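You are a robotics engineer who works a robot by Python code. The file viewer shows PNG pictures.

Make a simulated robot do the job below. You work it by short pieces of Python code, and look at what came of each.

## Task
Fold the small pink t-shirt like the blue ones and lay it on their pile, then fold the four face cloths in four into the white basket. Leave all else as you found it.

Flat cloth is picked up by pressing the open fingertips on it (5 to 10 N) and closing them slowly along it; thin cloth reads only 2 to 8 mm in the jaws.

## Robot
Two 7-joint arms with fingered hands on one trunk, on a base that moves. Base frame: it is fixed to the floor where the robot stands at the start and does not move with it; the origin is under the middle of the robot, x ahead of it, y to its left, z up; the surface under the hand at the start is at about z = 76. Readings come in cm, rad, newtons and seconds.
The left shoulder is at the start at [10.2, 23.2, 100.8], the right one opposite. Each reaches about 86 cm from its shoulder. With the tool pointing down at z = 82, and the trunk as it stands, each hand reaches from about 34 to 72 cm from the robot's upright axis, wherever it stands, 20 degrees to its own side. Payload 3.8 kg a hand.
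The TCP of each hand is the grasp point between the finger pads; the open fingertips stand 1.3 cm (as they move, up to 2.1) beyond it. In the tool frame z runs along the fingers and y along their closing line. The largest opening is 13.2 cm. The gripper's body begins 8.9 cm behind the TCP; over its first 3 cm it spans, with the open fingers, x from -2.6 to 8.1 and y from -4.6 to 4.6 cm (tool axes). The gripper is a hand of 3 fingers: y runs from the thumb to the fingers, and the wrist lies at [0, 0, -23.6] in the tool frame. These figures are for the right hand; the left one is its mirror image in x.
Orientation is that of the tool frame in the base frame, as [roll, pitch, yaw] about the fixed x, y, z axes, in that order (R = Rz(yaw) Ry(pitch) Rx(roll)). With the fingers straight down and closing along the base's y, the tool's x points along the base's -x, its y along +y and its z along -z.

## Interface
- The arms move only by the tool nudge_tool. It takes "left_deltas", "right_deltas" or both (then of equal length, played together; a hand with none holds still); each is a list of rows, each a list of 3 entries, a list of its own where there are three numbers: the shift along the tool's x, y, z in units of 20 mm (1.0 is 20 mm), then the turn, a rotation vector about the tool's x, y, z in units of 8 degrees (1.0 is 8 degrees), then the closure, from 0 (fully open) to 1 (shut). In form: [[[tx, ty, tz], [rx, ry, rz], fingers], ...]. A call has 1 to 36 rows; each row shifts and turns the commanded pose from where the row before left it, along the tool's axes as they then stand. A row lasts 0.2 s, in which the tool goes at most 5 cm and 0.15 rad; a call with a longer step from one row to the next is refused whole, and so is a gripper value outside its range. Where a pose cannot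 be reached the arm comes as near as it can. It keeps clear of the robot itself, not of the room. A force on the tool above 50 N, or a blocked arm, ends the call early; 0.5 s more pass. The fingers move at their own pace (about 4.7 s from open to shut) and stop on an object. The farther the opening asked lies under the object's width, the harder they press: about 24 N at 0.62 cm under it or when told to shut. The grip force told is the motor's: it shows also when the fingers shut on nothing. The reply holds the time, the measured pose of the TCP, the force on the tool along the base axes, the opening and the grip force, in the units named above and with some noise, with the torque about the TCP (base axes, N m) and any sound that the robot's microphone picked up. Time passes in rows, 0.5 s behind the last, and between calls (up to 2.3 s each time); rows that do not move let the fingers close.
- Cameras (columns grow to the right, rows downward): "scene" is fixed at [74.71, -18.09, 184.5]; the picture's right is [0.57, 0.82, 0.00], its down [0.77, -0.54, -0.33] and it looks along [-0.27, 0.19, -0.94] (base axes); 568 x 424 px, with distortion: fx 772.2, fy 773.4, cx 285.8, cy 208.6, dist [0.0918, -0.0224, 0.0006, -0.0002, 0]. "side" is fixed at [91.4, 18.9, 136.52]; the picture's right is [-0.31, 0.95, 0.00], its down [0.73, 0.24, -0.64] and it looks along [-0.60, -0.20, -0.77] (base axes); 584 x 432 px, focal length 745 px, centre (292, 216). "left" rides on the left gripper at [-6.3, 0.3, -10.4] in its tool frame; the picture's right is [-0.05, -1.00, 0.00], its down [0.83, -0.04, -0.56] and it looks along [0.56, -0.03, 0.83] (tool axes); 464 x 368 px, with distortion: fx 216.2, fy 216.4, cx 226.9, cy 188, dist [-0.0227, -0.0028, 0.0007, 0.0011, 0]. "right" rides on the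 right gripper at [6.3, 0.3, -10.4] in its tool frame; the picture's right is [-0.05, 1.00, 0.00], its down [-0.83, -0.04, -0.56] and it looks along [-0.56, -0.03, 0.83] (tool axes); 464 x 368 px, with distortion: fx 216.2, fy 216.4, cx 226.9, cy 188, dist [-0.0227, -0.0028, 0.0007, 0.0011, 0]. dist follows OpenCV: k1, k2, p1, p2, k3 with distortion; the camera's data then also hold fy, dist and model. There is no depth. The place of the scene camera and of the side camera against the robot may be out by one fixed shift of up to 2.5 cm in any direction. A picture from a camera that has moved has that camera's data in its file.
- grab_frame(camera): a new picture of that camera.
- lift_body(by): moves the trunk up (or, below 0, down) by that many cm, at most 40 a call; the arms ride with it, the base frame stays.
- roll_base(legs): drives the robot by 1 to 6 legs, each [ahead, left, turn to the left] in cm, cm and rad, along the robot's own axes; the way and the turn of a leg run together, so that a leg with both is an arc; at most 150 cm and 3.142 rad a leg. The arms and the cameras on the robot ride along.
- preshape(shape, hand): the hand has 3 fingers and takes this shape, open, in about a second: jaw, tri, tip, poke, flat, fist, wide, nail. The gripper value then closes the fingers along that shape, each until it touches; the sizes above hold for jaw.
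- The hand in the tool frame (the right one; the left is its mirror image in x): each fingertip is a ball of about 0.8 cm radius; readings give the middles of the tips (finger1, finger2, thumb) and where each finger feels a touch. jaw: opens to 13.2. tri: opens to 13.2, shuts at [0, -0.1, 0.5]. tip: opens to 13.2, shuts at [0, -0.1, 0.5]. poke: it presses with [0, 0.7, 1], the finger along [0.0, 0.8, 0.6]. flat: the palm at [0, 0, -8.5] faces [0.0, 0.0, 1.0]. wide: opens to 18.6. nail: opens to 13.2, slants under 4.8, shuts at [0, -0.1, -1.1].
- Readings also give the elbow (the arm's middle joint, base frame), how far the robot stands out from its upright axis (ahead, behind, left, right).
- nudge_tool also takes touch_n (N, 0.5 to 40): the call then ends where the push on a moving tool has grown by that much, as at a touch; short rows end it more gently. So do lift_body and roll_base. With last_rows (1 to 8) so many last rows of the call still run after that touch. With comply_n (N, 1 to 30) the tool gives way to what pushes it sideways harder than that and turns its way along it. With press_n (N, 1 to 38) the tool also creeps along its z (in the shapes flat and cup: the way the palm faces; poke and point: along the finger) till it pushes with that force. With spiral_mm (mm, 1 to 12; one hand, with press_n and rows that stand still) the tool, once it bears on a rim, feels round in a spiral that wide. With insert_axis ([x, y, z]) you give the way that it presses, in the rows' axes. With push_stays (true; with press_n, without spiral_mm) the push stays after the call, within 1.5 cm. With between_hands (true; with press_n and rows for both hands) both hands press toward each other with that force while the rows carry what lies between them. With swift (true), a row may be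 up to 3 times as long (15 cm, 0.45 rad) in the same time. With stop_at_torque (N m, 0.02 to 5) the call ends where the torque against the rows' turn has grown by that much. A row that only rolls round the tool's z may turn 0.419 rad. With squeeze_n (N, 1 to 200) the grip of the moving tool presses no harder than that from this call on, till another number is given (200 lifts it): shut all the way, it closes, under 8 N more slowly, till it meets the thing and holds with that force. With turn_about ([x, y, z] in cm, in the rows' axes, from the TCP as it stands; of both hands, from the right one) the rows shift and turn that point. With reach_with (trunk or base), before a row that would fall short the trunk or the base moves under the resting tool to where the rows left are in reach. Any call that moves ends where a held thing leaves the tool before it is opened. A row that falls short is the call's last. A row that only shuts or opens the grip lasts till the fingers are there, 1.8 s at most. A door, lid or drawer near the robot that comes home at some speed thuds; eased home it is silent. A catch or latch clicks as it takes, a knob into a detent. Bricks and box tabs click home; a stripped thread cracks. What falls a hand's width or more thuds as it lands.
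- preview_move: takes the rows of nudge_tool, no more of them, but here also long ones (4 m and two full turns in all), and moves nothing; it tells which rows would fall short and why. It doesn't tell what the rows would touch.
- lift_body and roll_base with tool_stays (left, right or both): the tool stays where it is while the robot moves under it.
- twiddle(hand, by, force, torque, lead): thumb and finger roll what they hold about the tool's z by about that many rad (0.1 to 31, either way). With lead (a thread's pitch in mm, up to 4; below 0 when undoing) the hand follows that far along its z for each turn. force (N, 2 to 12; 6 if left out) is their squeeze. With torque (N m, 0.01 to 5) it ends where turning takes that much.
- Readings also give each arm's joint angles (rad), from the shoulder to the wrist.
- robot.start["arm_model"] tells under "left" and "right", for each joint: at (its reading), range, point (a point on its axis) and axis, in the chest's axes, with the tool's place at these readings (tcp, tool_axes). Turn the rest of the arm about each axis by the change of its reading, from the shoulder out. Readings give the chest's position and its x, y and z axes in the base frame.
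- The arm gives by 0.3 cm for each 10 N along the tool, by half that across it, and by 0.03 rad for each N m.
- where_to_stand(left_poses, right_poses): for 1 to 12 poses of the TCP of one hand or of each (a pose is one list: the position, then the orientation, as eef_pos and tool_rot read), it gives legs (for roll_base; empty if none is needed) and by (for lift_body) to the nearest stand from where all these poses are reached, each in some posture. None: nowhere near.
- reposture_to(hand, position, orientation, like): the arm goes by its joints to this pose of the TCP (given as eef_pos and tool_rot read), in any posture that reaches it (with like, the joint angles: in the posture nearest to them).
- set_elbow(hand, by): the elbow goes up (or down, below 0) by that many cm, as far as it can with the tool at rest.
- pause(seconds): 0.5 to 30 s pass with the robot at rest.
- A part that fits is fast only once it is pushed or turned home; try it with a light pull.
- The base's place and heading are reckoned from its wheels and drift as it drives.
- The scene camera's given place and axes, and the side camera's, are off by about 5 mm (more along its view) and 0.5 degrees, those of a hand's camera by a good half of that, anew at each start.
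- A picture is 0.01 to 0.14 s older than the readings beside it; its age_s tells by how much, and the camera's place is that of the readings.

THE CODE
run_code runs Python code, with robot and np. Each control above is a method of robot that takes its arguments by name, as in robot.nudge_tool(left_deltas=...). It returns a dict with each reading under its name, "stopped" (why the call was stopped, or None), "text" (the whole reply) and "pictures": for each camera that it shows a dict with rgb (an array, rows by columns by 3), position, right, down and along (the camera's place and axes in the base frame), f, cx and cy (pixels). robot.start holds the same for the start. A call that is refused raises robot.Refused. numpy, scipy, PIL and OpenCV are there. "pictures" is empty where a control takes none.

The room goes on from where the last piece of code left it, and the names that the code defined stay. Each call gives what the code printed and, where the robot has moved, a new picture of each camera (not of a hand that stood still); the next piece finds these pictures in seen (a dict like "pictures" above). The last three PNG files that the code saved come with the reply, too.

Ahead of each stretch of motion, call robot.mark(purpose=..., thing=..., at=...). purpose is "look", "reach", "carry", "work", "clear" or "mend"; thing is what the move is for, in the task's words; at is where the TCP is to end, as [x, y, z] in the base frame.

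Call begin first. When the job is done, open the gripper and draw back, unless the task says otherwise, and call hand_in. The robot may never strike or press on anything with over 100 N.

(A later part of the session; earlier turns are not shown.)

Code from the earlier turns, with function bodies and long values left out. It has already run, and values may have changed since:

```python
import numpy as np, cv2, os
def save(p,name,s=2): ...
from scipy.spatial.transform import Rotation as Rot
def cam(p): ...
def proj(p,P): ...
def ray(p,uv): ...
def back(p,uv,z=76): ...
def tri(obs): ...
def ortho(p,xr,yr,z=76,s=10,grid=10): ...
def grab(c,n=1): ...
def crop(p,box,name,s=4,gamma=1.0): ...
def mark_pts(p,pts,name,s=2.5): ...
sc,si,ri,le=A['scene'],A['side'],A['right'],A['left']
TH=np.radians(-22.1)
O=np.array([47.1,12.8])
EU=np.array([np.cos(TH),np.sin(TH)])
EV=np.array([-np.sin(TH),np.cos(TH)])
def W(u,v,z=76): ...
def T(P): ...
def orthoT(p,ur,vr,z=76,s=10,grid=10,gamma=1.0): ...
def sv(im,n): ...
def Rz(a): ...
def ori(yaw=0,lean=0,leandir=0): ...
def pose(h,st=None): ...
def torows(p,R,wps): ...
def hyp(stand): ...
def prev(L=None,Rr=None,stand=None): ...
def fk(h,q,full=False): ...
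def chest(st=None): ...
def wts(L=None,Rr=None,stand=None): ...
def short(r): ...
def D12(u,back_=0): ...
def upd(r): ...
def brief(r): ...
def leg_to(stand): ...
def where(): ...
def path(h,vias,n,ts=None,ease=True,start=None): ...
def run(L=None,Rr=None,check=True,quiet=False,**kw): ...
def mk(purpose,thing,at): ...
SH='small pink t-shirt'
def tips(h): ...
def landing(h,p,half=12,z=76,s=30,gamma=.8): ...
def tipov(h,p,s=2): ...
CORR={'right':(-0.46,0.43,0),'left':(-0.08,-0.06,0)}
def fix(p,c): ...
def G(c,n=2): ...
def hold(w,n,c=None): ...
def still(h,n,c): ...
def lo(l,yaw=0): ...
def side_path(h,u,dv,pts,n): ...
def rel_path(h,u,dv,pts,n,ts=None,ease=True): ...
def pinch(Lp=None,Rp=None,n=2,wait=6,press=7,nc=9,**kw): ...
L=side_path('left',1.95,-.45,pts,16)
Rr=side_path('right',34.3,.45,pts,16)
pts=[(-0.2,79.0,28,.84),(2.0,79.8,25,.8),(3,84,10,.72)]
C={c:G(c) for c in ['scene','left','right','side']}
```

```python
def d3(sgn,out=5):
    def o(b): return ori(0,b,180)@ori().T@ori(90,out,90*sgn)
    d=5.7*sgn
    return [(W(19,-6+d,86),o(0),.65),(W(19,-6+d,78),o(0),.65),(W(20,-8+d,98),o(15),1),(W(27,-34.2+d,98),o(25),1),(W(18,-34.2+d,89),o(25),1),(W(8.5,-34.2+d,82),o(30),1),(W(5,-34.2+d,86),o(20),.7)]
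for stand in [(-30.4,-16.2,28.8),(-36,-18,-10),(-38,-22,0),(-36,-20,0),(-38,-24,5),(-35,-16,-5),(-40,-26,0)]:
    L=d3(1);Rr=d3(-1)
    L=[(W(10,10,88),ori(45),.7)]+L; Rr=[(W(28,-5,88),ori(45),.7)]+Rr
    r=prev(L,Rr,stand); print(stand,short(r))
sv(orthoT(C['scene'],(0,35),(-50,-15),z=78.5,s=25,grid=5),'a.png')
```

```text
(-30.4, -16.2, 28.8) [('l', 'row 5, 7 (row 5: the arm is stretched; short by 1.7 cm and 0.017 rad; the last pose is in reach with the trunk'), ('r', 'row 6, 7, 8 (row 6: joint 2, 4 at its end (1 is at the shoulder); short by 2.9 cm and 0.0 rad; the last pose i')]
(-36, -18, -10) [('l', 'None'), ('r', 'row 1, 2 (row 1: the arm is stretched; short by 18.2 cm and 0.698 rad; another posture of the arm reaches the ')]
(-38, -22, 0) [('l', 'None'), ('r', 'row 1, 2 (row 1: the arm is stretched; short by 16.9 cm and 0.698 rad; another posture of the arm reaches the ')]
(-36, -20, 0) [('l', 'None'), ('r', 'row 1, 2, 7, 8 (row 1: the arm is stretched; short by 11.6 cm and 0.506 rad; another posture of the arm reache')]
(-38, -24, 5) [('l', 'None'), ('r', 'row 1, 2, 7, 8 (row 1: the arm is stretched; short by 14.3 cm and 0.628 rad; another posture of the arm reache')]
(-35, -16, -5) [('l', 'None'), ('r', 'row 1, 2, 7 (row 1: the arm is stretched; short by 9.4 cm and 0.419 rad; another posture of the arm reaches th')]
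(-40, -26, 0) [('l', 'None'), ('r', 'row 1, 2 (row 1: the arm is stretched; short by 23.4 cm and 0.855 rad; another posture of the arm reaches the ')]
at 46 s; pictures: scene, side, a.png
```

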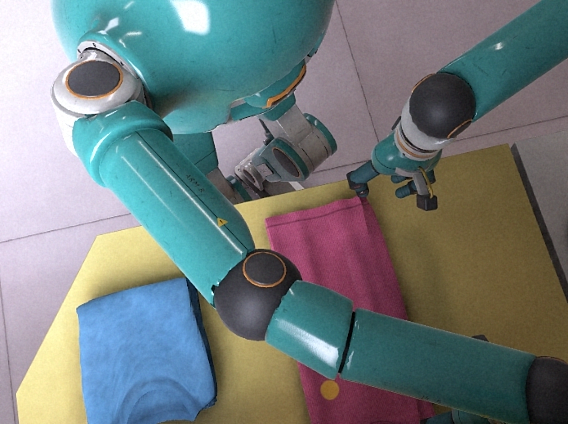

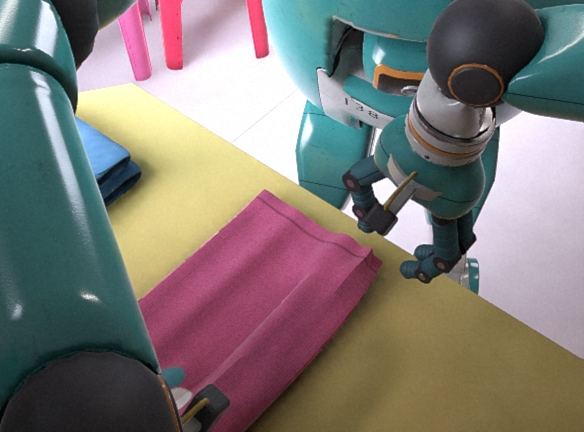

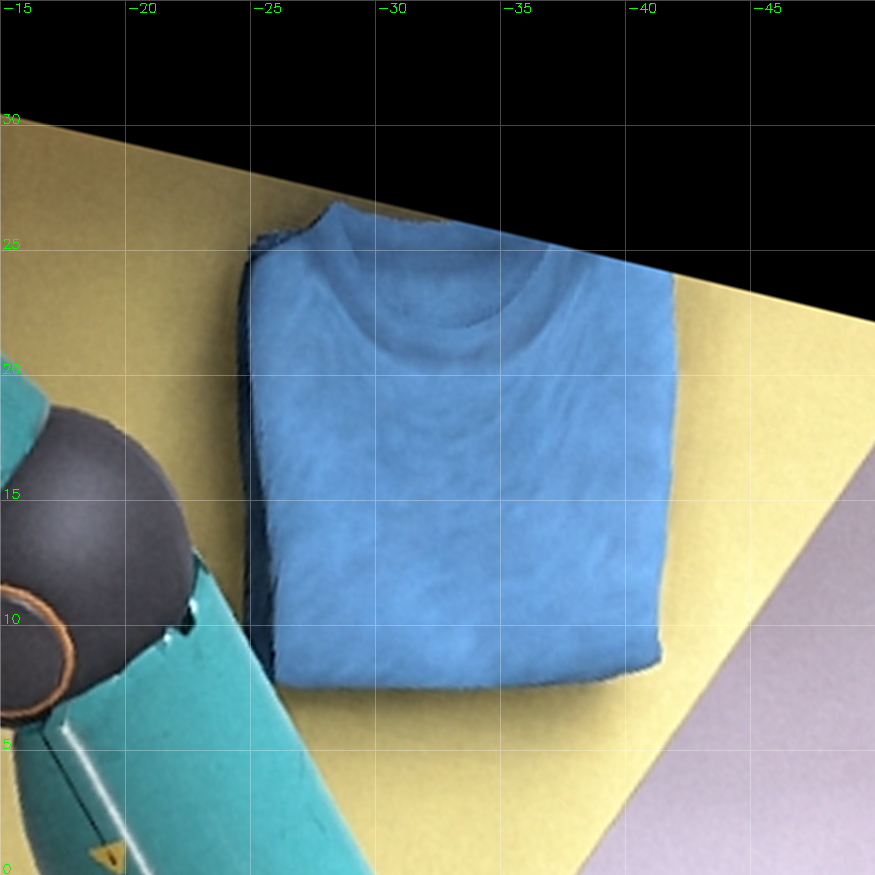

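```python
def o3(sgn,b=0,out=4,yaw=90): return ori(0,b,180)@ori().T@ori(yaw,out,90*sgn)
L=path('left',[(W(9,4.5,87),ori(40,6,90),.67),(W(18.9,-0.4,84),o3(1),.62)],18,ts=[.5,1])
Rr=path('right',[(W(27,-7,87),ori(45),.67),(W(18.9,-11.8,84),o3(-1),.62)],18,ts=[.5,1])
print(short(prev(L,Rr)))
mk('reach',SH,W(18.9,-11.8,84))
r=run(L,Rr)
for stand in [(-36,-18,-10),(-38,-22,0),(-38,-20,-6),(-38,-24,5),(-40,-26,0),(-39,-24,-4)]:
    r=prev(d3(1,4),d3(-1,4),stand); print(stand,short(r))
```

```text
[('l', 'None'), ('r', 'None')]
stopped: None t=50.3
l T[18.93 -0.5  83.95] F[-0.2, -0.1, 0.3] open 4.85 grip 0.1
r T[ 18.79 -11.78  83.88] F[0.1, -0.2, 0.0] open 4.81 grip 0.1
(-36, -18, -10) [('l', 'None'), ('r', 'None')]
(-38, -22, 0) [('l', 'None'), ('r', 'None')]
(-38, -20, -6) [('l', 'None'), ('r', 'None')]
(-38, -24, 5) [('l', 'None'), ('r', 'row 6, 7 (row 6: joint 4 at its end (1 is at the shoulder); short by 1.9 cm and 0.017 rad; another posture of ')]
(-40, -26, 0) [('l', 'None'), ('r', 'None')]
(-39, -24, -4) [('l', 'None'), ('r', 'None')]
at 50 s; pictures: scene, right, left, side
```

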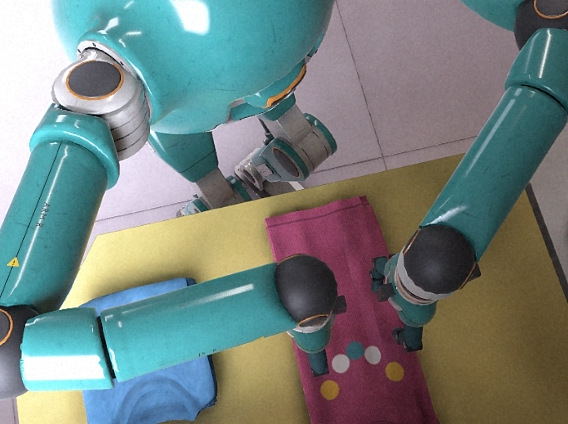

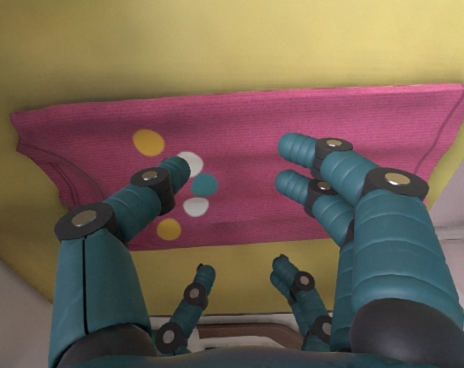

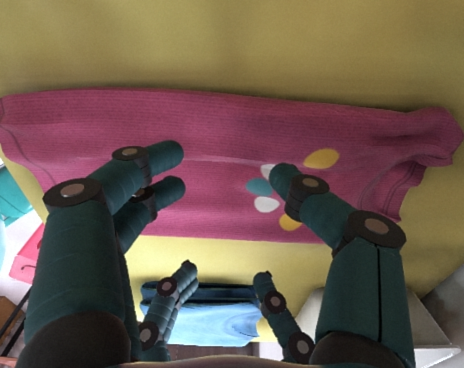

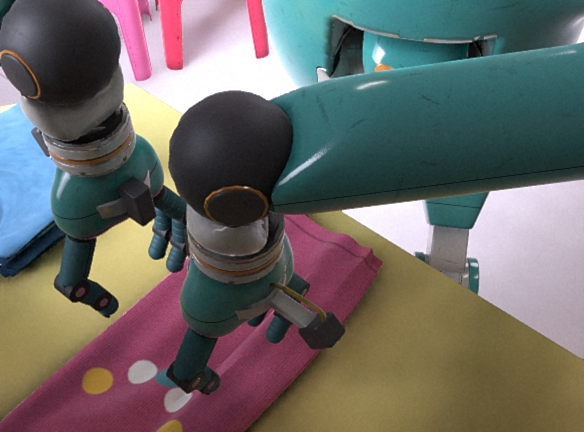

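```python
mk('reach',SH,W(18.9,-11.8,84))
lg=leg_to((-38,-22,-3)); print(lg)
r=upd(robot.roll_base(legs=[lg],tool_stays='both')); brief(r); print(where())
C={c:G(c) for c in ['scene','left','right']}
sv(np.hstack([landing('left',C['left'],half=22,s=16,z=76.7),landing('right',C['right'],half=22,s=16,z=76.7)]),'a.png')
```

```text
[-8.837077124784292, -4.075506042552347, -0.5550776422505768]
stopped: None t=55.3
l T[18.53  0.61 83.96] F[-0.1, 0.1, 0.2] open 4.85 grip 0.1
r T[ 18.71 -10.7   83.92] F[0.0, -0.2, 0.0] open 4.81 grip 0.1
(np.float64(-37.5), np.float64(-22.0), np.float64(-2.2))
at 55 s; pictures: scene, right, left, side, a.png
```

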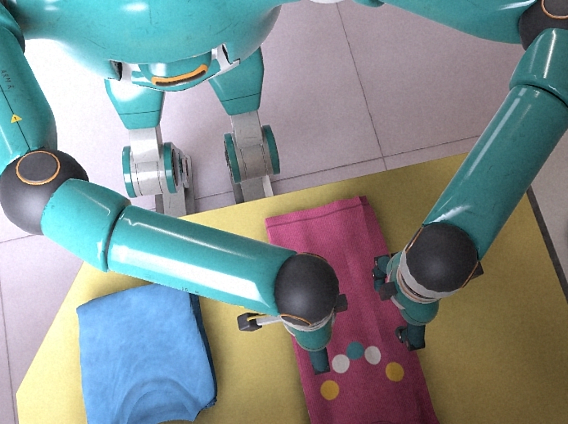

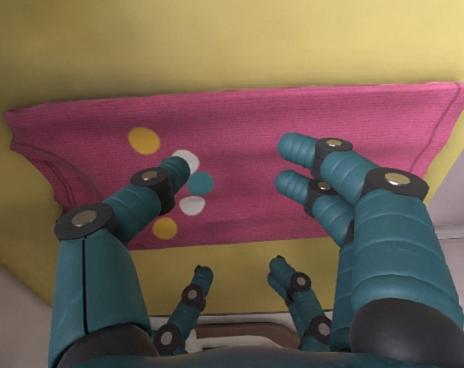

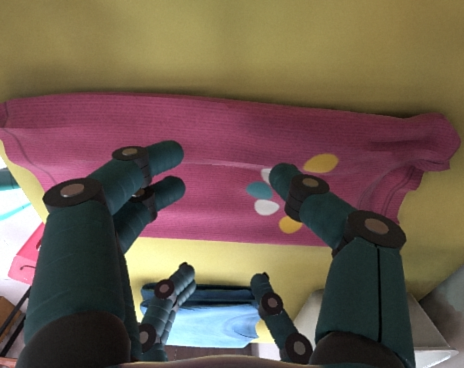

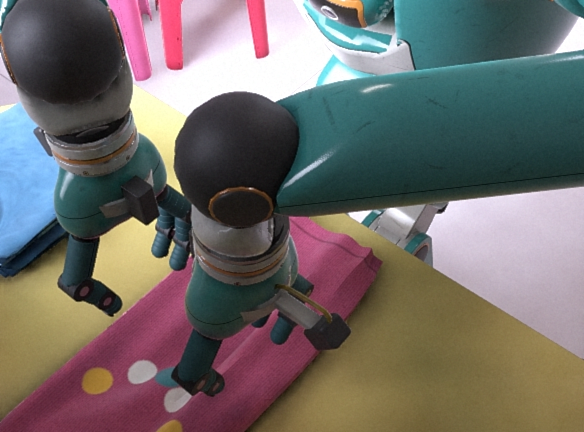

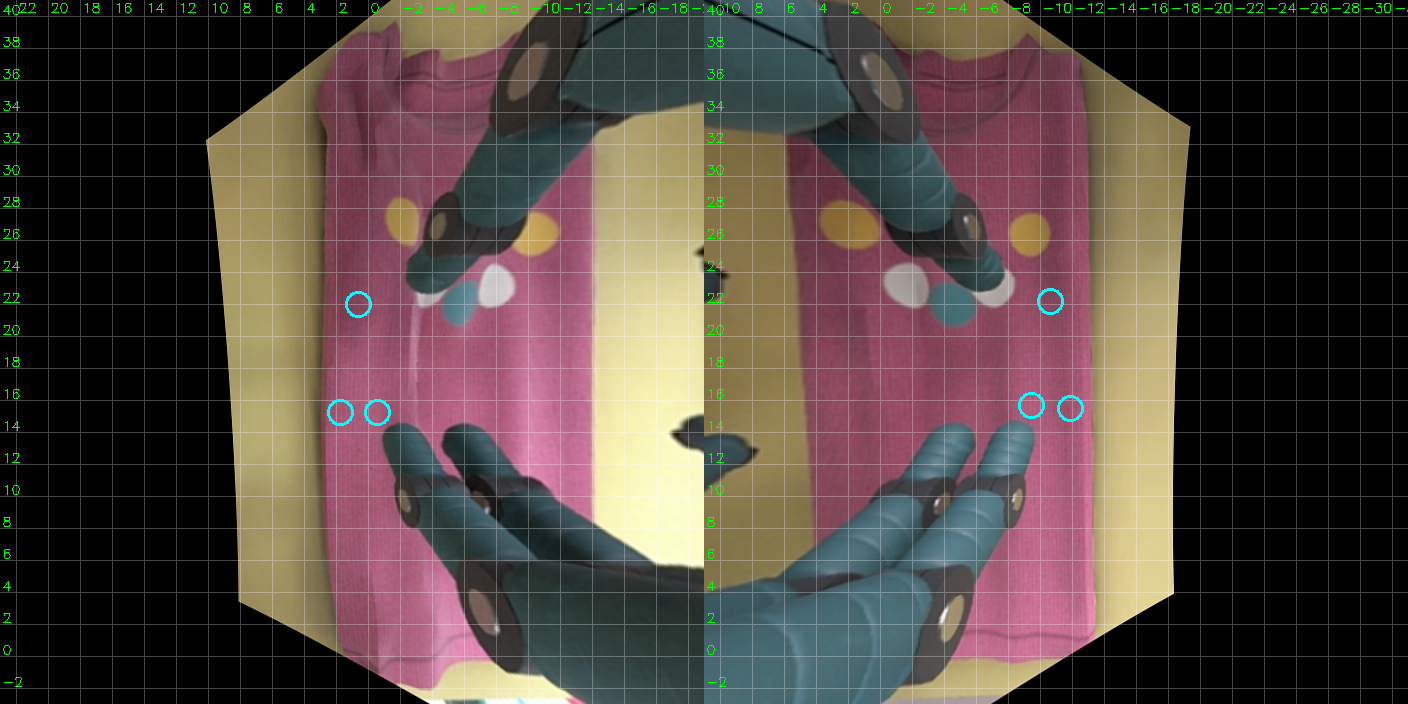

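```python
O0=O.copy(); TH0=TH
def setframe(O_,TH_):
    global O,TH,EU,EV
    O=np.array(O_,float); TH=TH_; EU=np.array([np.cos(TH),np.sin(TH)]); EV=np.array([-np.sin(TH),np.cos(TH)])
FIXOFF={'scene':(-0.9,-0.7),'side':(0,0)}
def fix(p,c):
    p=dict(p)
    if c in CORR:
        a=CORR[c]; p['position']=np.array(p['position'])+a[0]*np.array(p['right'])+a[1]*np.array(p['down'])+a[2]*np.array(p['along'])
    else:
        M=Rz(TH-TH0); q=np.array(p['position'],float)-np.r_[O0,0]
        p['position']=M@q+np.r_[O+FIXOFF[c][0]*EU+FIXOFF[c][1]*EV,0]
        for k in('right','down','along'): p[k]=M@np.array(p[k])
    return p
for h,s in(('left',1),('right',-1)):
    print(np.degrees(Rot.from_matrix(pose(h)[1]@o3(s).T).as_rotvec()))
def drift(at_true,at_told,dth):
    """a point with true table coords at_true is now told at table coords at_told; heading drift dth"""
    P=W(*at_told)[:2]; th=TH+dth
    setframe(P-at_true[0]*np.array([np.cos(th),np.sin(th)])-at_true[1]*np.array([-np.sin(th),np.cos(th)]),th)
dth=np.mean([Rot.from_matrix(pose(h)[1]@o3(s).T).as_rotvec()[2] for h,s in(('left',1),('right',-1))])
drift((18.86,-6.14),(18.62,-5.05),dth); print(O,np.degrees(TH))
C={c:G(c) for c in ['scene','left','right']}
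a=orthoT(C['left'],(-6,42),(-48,8),z=76.3,s=12,grid=5); b=orthoT(C['scene'],(-6,42),(-48,8),z=76.3,s=12,grid=5)
sv(np.hstack([a,b]),'a.png')
a=orthoT(C['right'],(-6,42),(-24,32),z=76.3,s=12,grid=5); b=orthoT(C['scene'],(-6,42),(-24,32),z=76.3,s=12,grid=5)
sv(np.hstack([a,b]),'b.png')
```

```text
[-0.04  0.24  1.16]
[-0.02 -0.09  1.  ]
[47.05 13.61] -21.02105248015221
at 55 s; pictures: a.png, b.png
```

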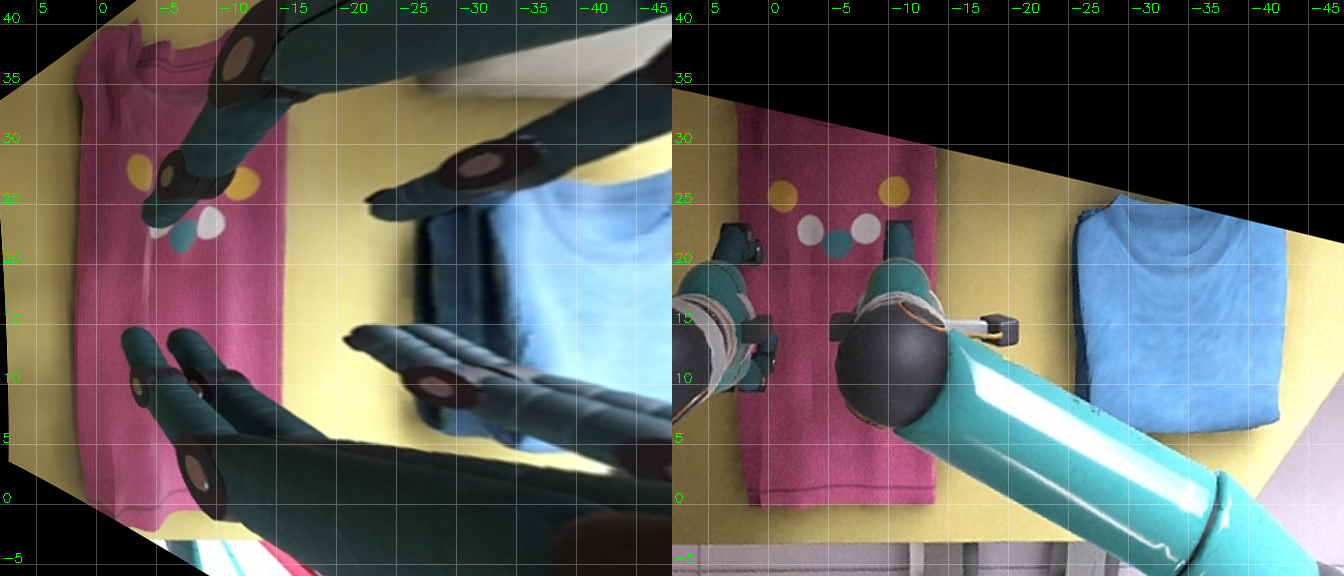

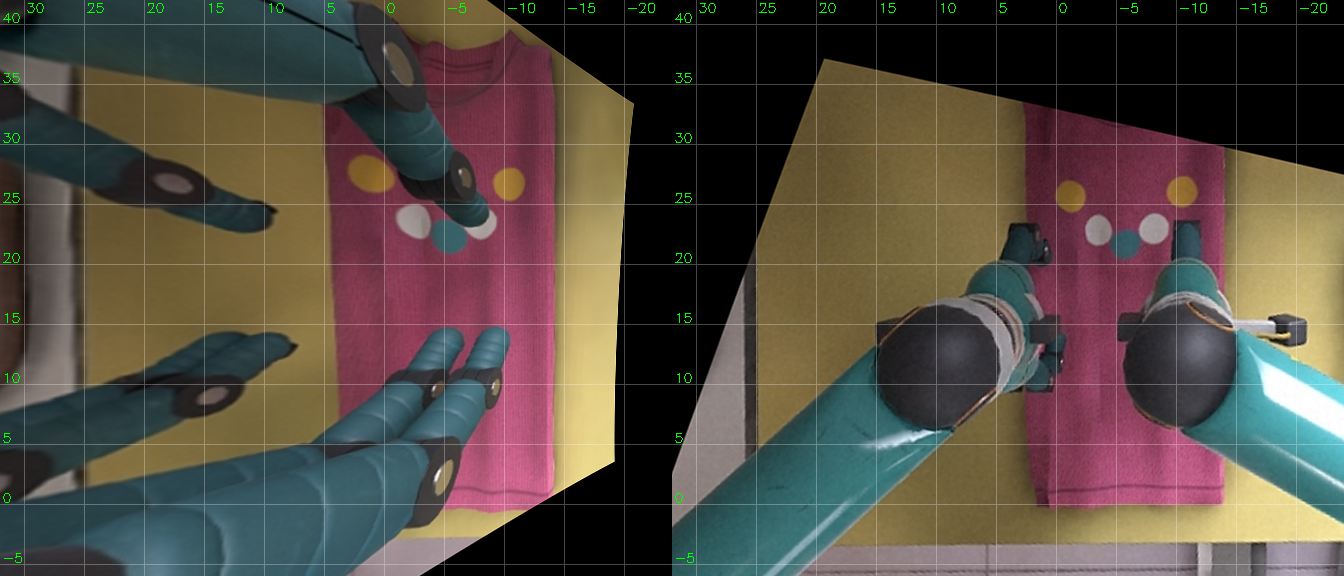

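```python
mk('reach',SH,W(18.9,-11.2,77.8))
r=pinch((W(18.9,-0.7,79.2),o3(1)),(W(18.9,-11.2,79.2),o3(-1)),n=5,wait=7,press=8,nc=11)
```

```text
stopped: None t=62.2
l T[18.84 -0.91 77.64] F[-0.9, 0.5, 8.1] open 1.34 grip 23.7
r T[ 18.75 -10.98  77.42] F[-1.5, -0.5, 8.2] open 1.23 grip 24.5
at 62 s; pictures: scene, right, left, side
```

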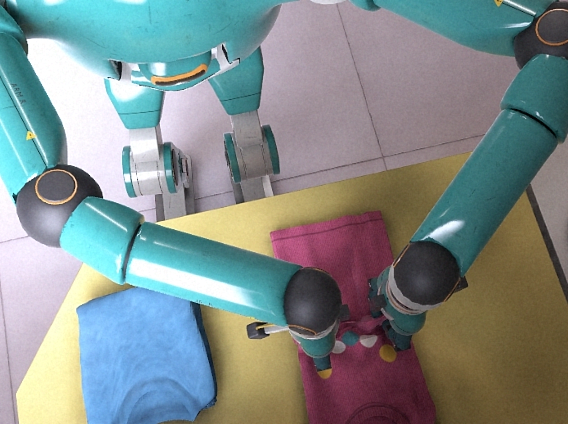

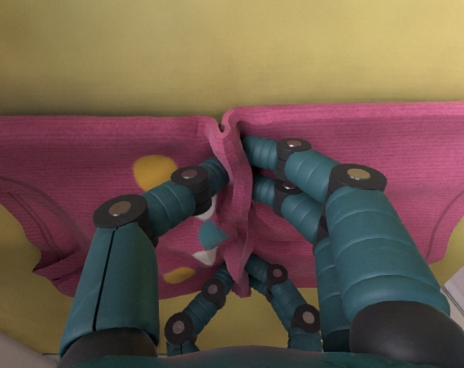

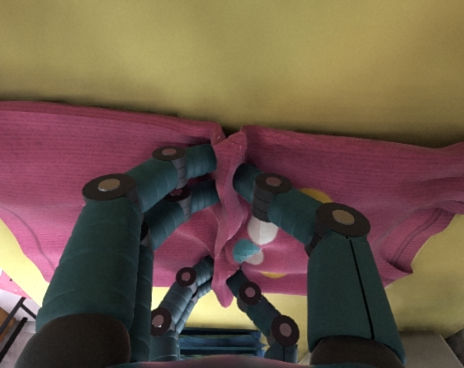

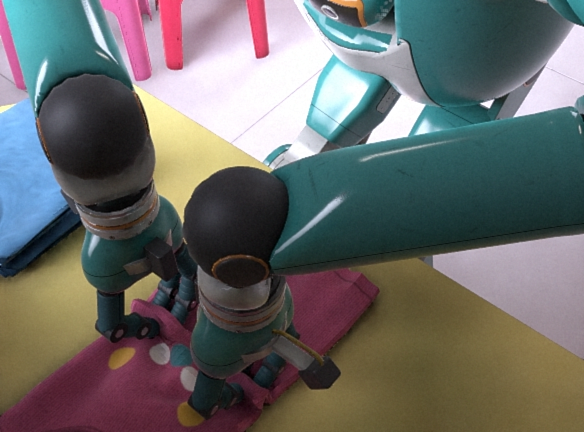

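```python
def two(pts,n,half=5.35,ts=None,ease=True):
    out=[]
    for h,s in(('left',1),('right',-1)):
        out.append(path(h,[(W(u,v+s*half,z),o3(s,b),c) for u,v,z,b,c in pts],n,ts=ts,ease=ease))
    return out
mk('carry',SH,W(25.5,-39.6,98.5))
L,Rr=two([(18.9,-6,85,0,1),(19.3,-7,94,6,1),(21,-14,99,12,1),(25.5,-34.3,98.5,20,1)],30)
r=run(L,Rr)
```

```text
stopped: None t=69.5
l T[ 25.58 -28.9   98.1 ] F[-0.1, 0.0, -0.6] open 1.17 grip 24.1
r T[ 25.87 -39.57  98.19] F[-0.9, 0.1, 0.7] open 1.13 grip 24.1
at 70 s; pictures: scene, right, left, side
```

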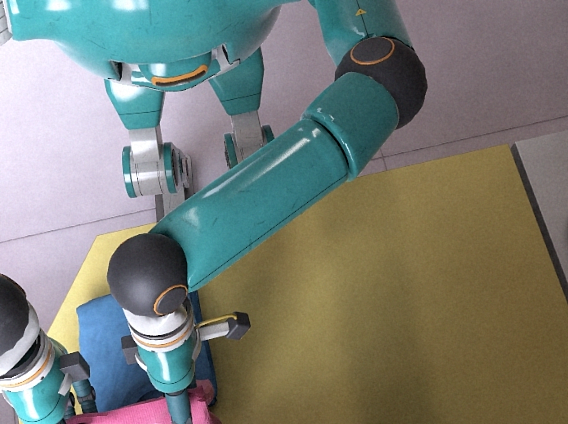

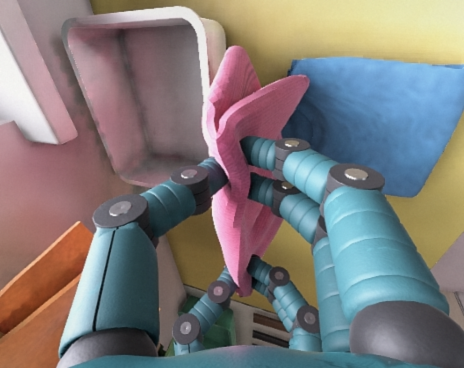

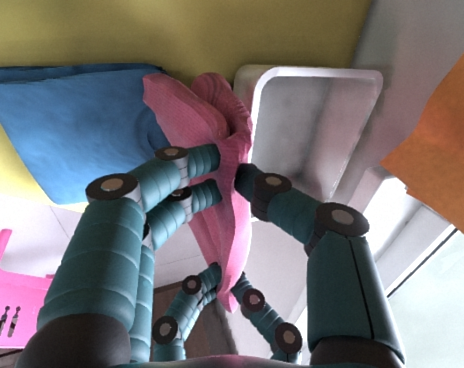

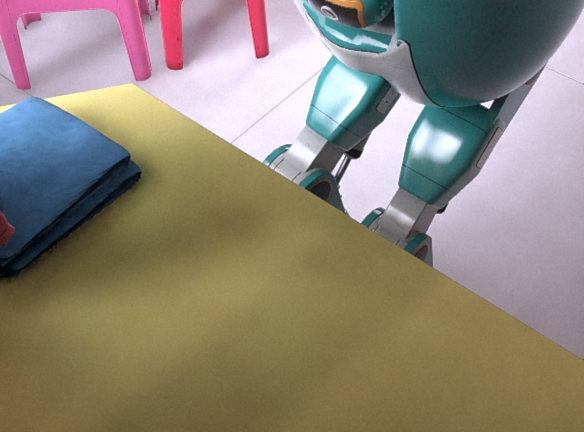

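```python
C={c:G(c,3) for c in ['scene','left','right','side']}
crop(C['left'],(100,40,330,330),'a.png',3.5,.8); crop(C['right'],(150,20,380,310),'b.png',3.5,.8)
X,e=tri([(C['left'],(146,77)),(C['side'],(10,226))]); print(T(X),e)
X,e=tri([(C['left'],(146,77)),(C['scene'],(209,382))]); print(T(X),e)
for z in(80,82): print(z,T(back(C['right'],(306,78),z)),T(back(C['right'],(236,47),z)),T(back(C['left'],(146,77),z)),T(back(C['left'],(207,74),z)))
a=orthoT(C['left'],(0,52),(-56,-16),z=78.5,s=14,grid=5); b=orthoT(C['right'],(0,52),(-56,-16),z=78.5,s=14,grid=5)
sv(np.hstack([a,b]),'c.png')
```

```text
[ 22.17 -26.9   81.05] [0.14, 0.14]
[ 22.4  -25.93  85.12] [0.31, 0.31]
80 [ 23.21 -40.92  80.  ] [ 31.31 -44.02  80.  ] [ 22.32 -27.16  80.  ] [ 29.21 -26.95  80.  ]
82 [ 23.16 -41.3   82.  ] [ 30.67 -44.17  82.  ] [ 22.28 -26.78  82.  ] [ 28.67 -26.58  82.  ]
at 70 s; pictures: a.png, b.png, c.png
```

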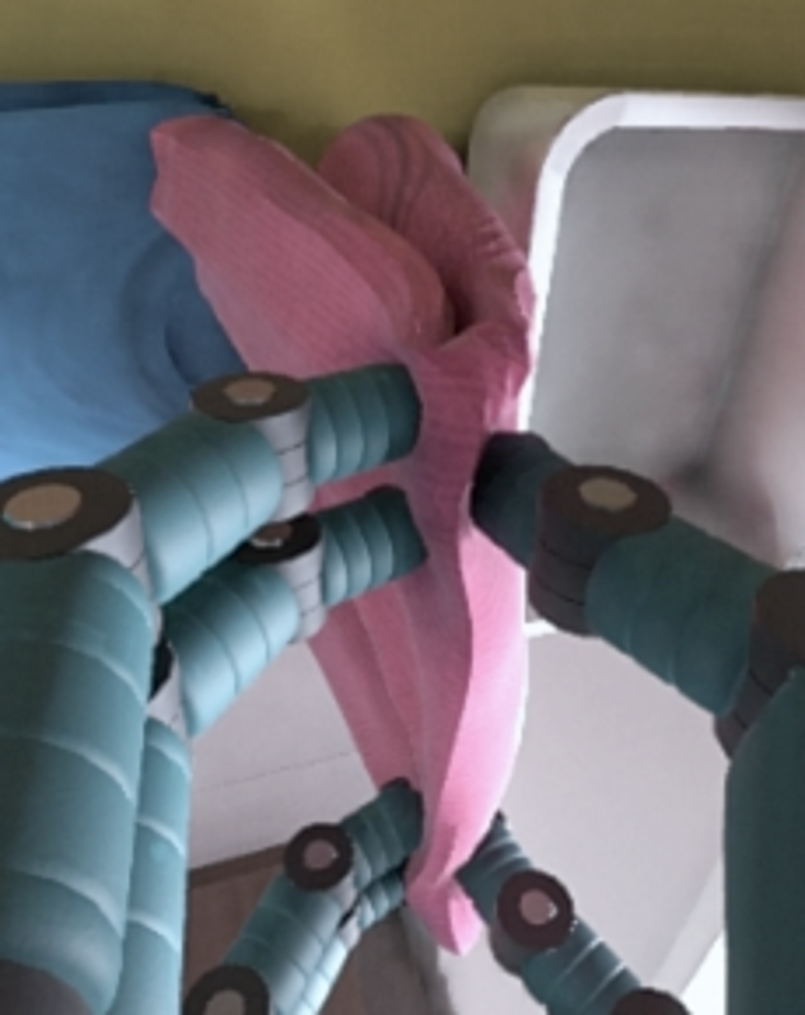

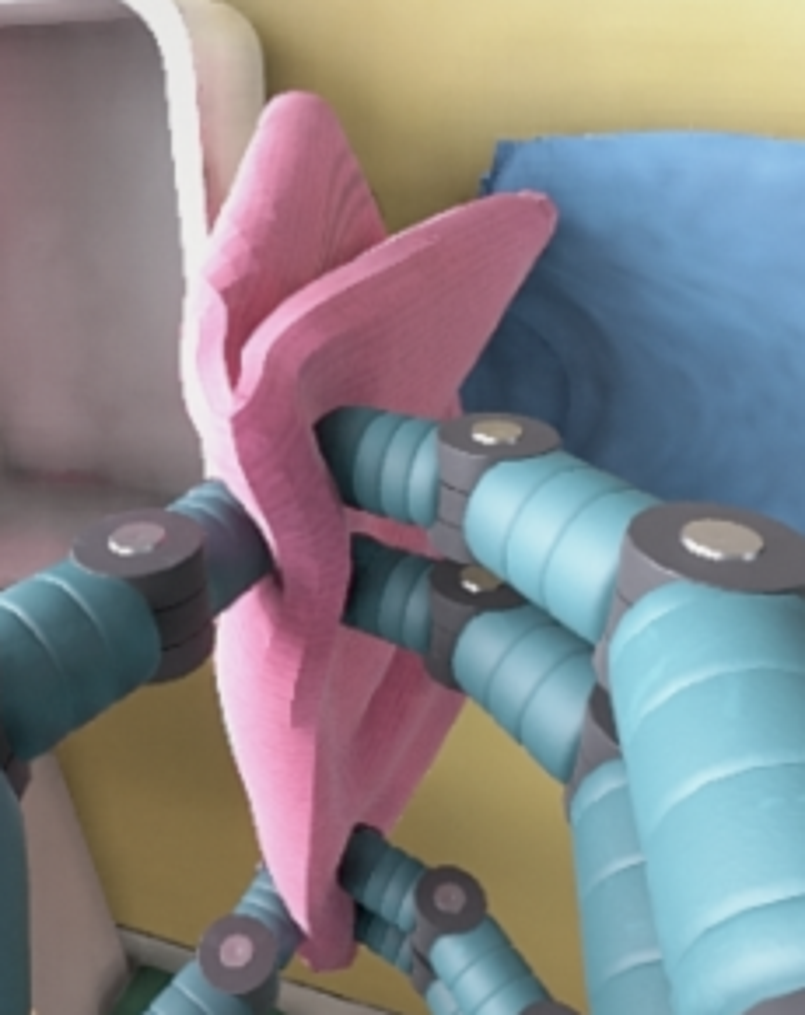

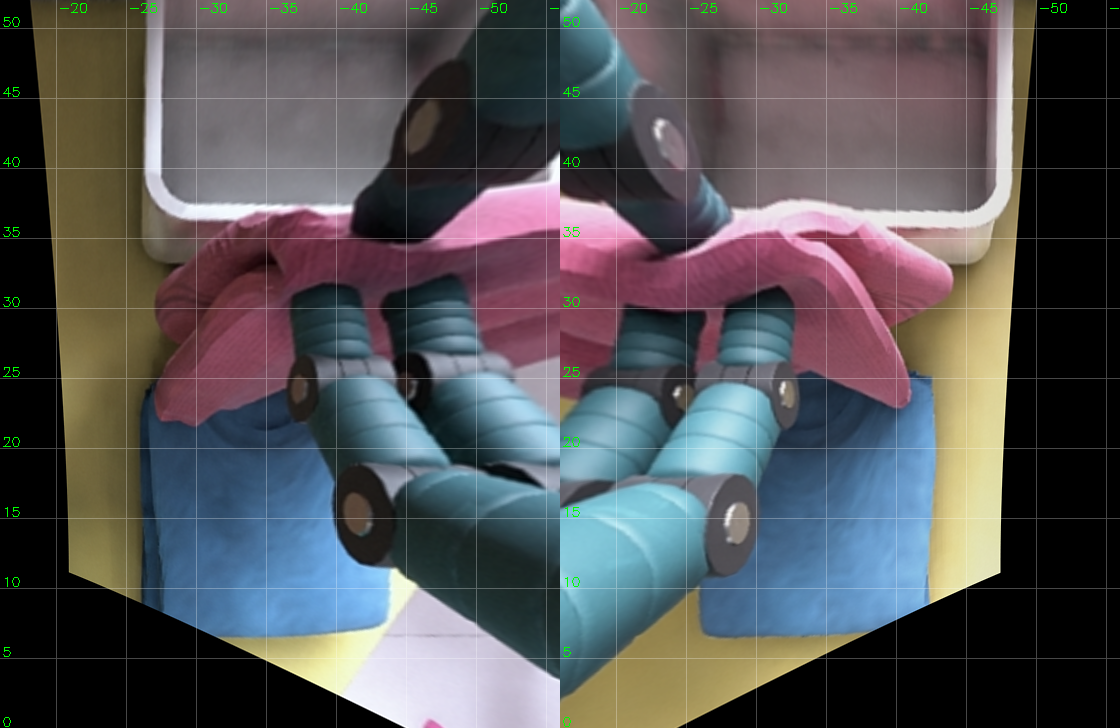

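```python
mk('carry',SH,W(8.6,-39.4,81.7))
L,Rr=two([(26.8,-34.1,96.3,22,1),(24.5,-34.1,94.3,26,1),(16.5,-34.1,87.5,32,1),(8.6,-34.1,81.7,34,1)],24)
print(short(prev(L,Rr)))
r=run(L,Rr)
C={c:G(c,2) for c in ['scene','left','right','side']}
a=orthoT(C['left'],(-4,36),(-54,-14),z=79,s=16,grid=5); b=orthoT(C['scene'],(-4,36),(-54,-14),z=79,s=16,grid=5)
sv(np.hstack([a,b]),'c.png')
```

```text
[('l', 'None'), ('r', 'None')]
stopped: None t=76.4
l T[  8.75 -28.7   81.85] F[1.8, -0.8, 5.3] open 1.13 grip 24.0
r T[  8.54 -39.47  81.67] F[-0.8, 0.8, 3.2] open 1.12 grip 23.5
at 77 s; pictures: scene, right, left, side, c.png
```

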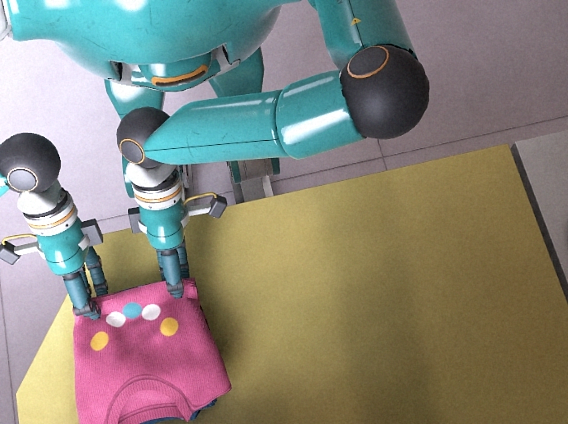

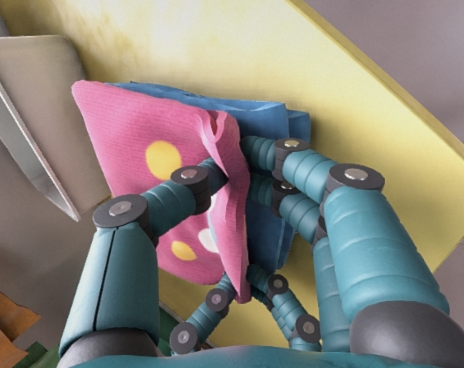

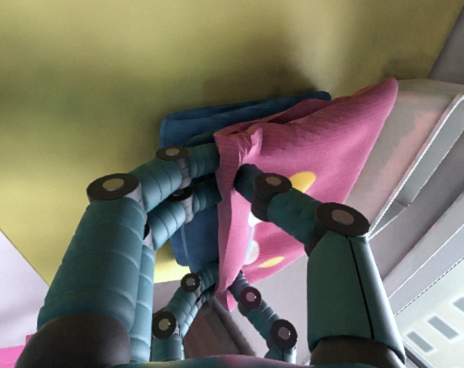

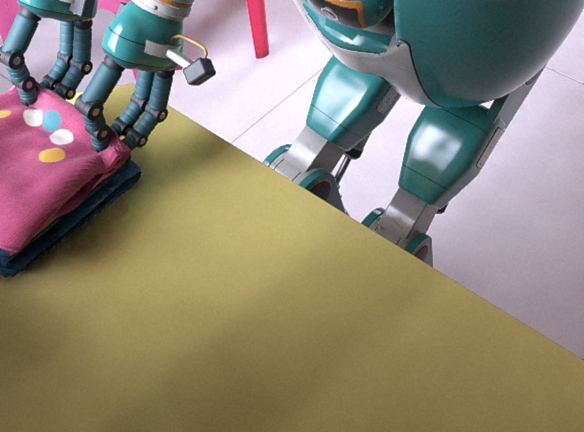

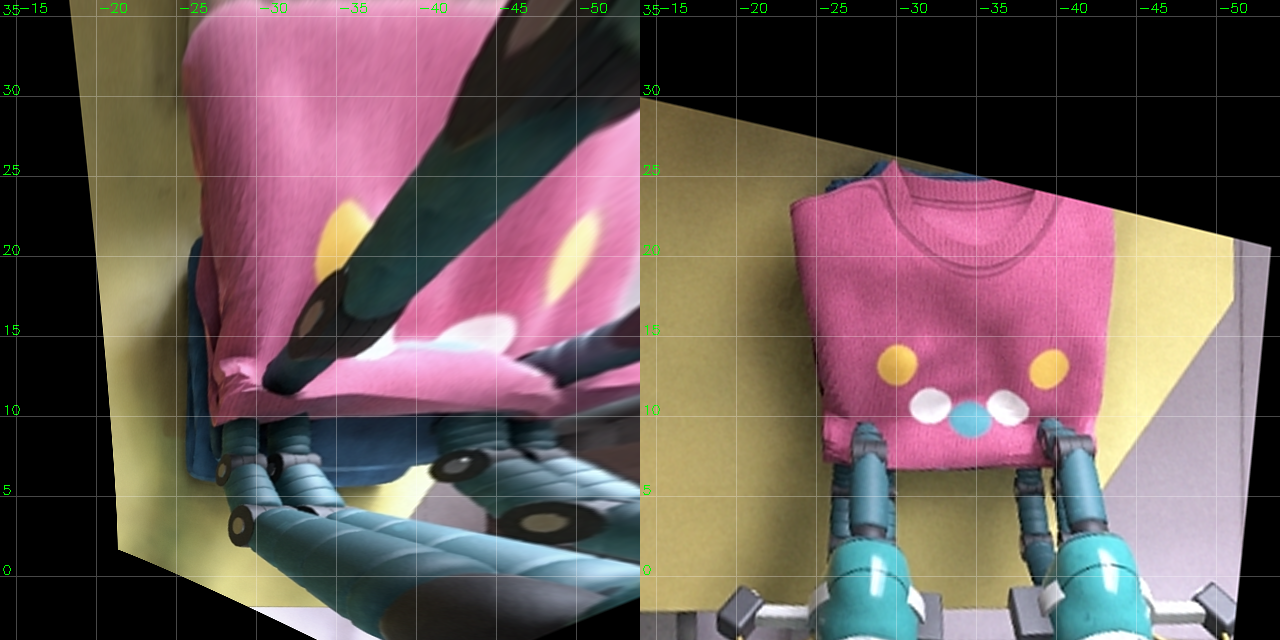

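```python
mk('clear',SH,W(0,-39.4,90))
L,Rr=two([(8.3,-34.1,82.6,34,.78),(5.0,-34.1,83.2,30,.74),(2.5,-34.1,89,12,.7)],13,ts=[.42,.72,1],ease=False)
print(short(prev(L,Rr)))
r=run(L,Rr)
C={c:G(c,2) for c in ['scene','left','right','side']}
a=orthoT(C['side'],(-4,36),(-54,-14),z=81,s=16,grid=5); b=orthoT(C['scene'],(-4,36),(-54,-14),z=81,s=16,grid=5)
sv(np.hstack([a,b]),'c.png')
crop(C['side'],(0,60,180,300),'b.png',4,0.7)
```

```text
[('l', 'None'), ('r', 'row 8, 9 (row 8: joint 4, 6 at its end (1 is at the shoulder); short by 1.0 cm and 0.017 rad; another posture ')]
NOT RUN [('right', 'row 8, 9 (row 8: joint 4, 6 at its end (1 is at the shoulder); short by 1.0 cm and 0.017 rad; another posture of the arm reaches the last pose; with reach_with the robot looks for a place from which the rows are in reach)')]
Traceback (most recent call last):
  File "code32", line 5, in <module>
    r=run(L,Rr)
  File "code11", line 24, in run
    if bad: print('NOT RUN',bad); raise RuntimeError('short')
                                  ^^^^^^^^^^^^^^^^^^^^^^^^^^^
RuntimeError: short
at 78 s; pictures: scene, side
```

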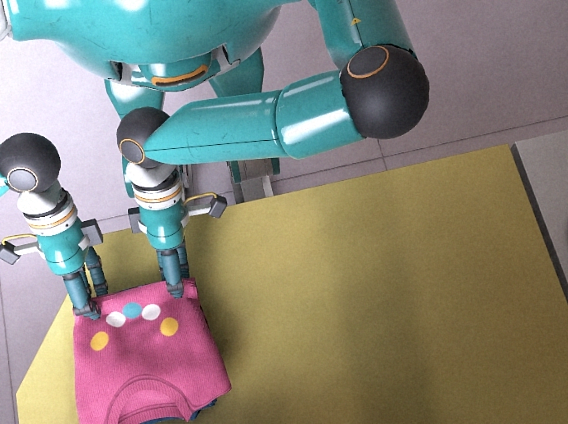

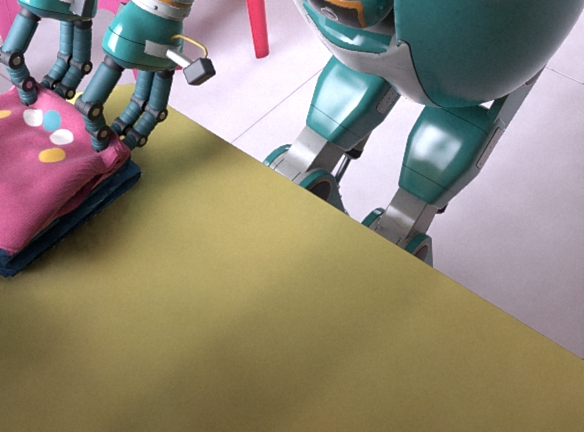

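```python
L,Rr=two([(8.3,-34.1,82.6,32,.78),(5.6,-34.1,83.8,21,.74),(4.5,-34.1,90,6,.7)],13,ts=[.42,.72,1],ease=False)
r=run(L,Rr)
C={c:G(c,2) for c in ['scene','left','right','side']}
a=orthoT(C['side'],(-4,36),(-54,-14),z=81,s=16,grid=5); b=orthoT(C['scene'],(-4,36),(-54,-14),z=81,s=16,grid=5)
sv(np.hstack([a,b]),'c.png')
crop(C['side'],(0,60,180,300),'b.png',4,0.7)
```

```text
stopped: None t=84.3
l T[  4.4  -28.68  89.88] F[-0.2, -0.2, 0.0] open 3.83 grip 0.0
r T[  4.6  -39.4   89.99] F[-0.2, 0.0, 0.4] open 3.74 grip 0.1
at 84 s; pictures: scene, right, left, side, c.png, b.png
```

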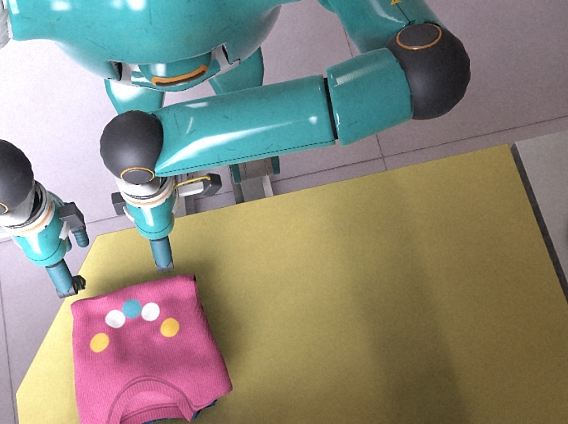

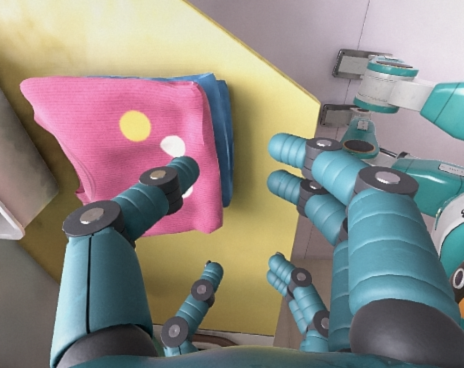

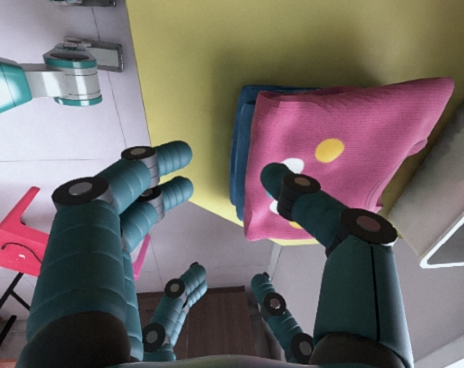

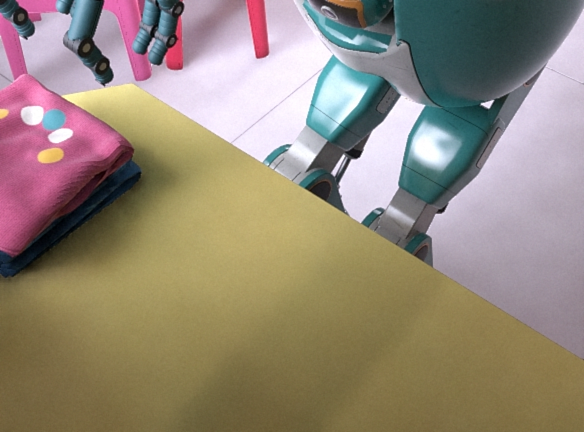

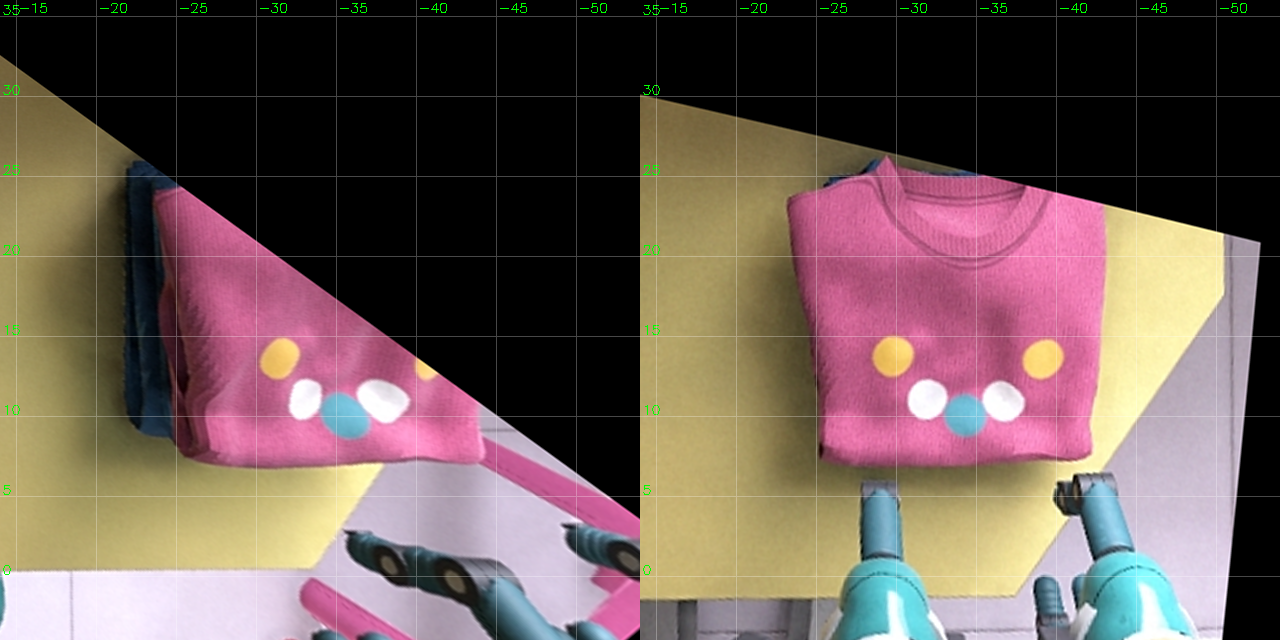

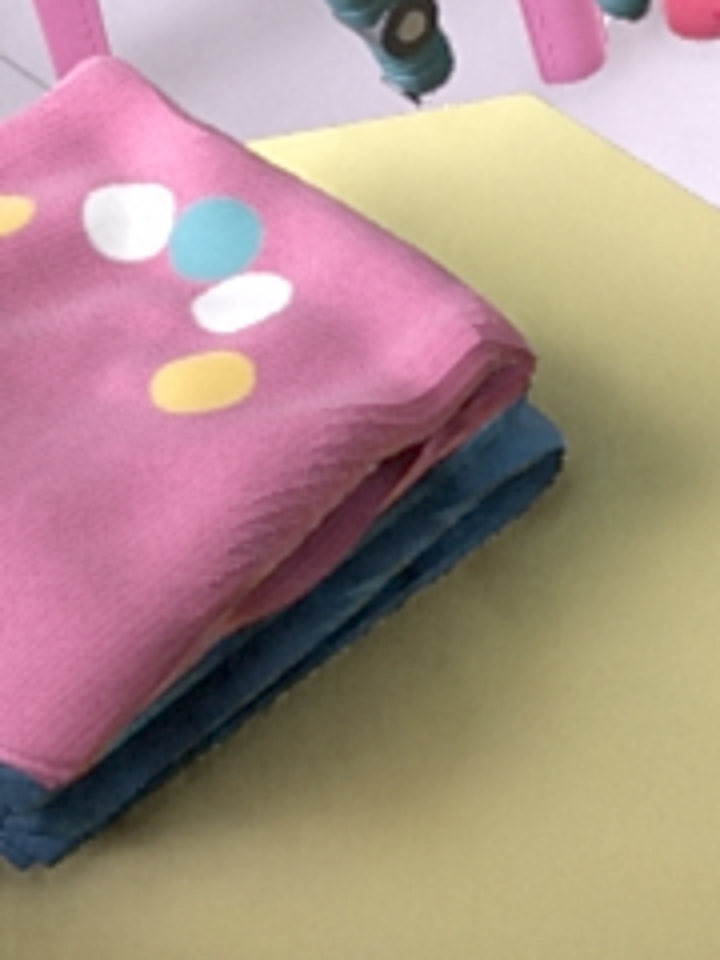

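```python
FC='face cloths'
L=path('left',[(W(4,-10,100),ori(100,5,180),.66),(W(4,18,106),ori(130,12,200),.66)],22)
Rr=path('right',[(W(8,-33,99),ori(80,8,-100),.66),(W(12,-14,108),ori(70,22,-110),.66)],22)
print(short(prev(L,Rr)))
mk('look',FC,W(12,-14,108))
r=run(L,Rr)
C={c:G(c,3) for c in ['left','right']}
crop(C['right'],(0,0,464,368),'a.png',2.8,.75);crop(C['left'],(0,0,464,368),'b.png',2.8,.75)
```

```text
[('l', 'row 18, 19, 20, 21 (row 18: joint 1, 6 at its end (1 is at the shoulder); short by 1.8 cm and 0.035 rad; anoth'), ('r', 'None')]
NOT RUN [('left', 'row 18, 19, 20, 21 (row 18: joint 1, 6 at its end (1 is at the shoulder); short by 1.8 cm and 0.035 rad; another posture of the arm reaches the last pose; with reach_with the robot looks for a place from which the rows are in reach)')]
Traceback (most recent call last):
  File "code34", line 7, in <module>
    r=run(L,Rr)
  File "code11", line 24, in run
    if bad: print('NOT RUN',bad); raise RuntimeError('short')
                                  ^^^^^^^^^^^^^^^^^^^^^^^^^^^
RuntimeError: short
at 84 s; pictures: scene, side
```

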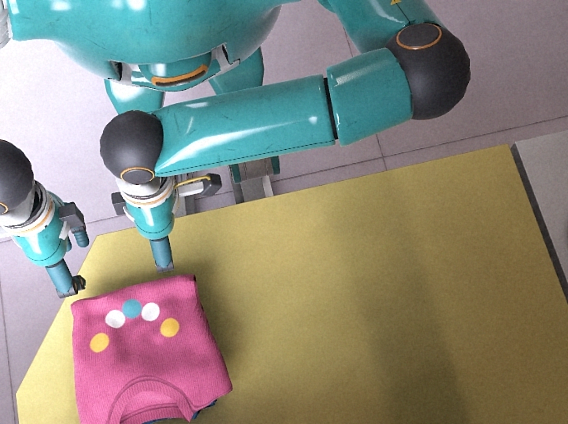

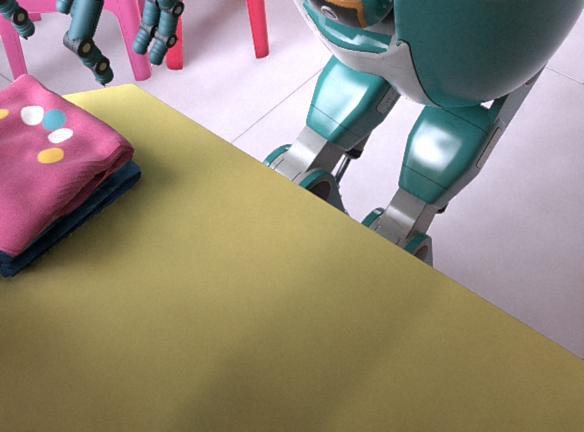

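```python
L=path('left',[(W(4,-10,96),ori(95,5,180),.66),(W(0,14,97),ori(100,5,200),.66)],22)
Rr=path('right',[(W(8,-33,99),ori(80,8,-100),.66),(W(14,-14,107),ori(70,22,-110),.66)],22)
mk('look',FC,W(14,-14,107))
r=run(L,Rr)
C={c:G(c,3) for c in ['left','right']}
crop(C['right'],(0,0,464,368),'a.png',2.8,.75)
```

```text
stopped: None t=89.1
l T[-0.17 13.94 96.86] F[-0.2, -0.3, 0.1] open 4.32 grip 0.2
r T[ 13.95 -13.86 106.86] F[-0.4, -0.8, 0.3] open 4.32 grip 0.0
at 89 s; pictures: scene, right, left, side, a.png
```

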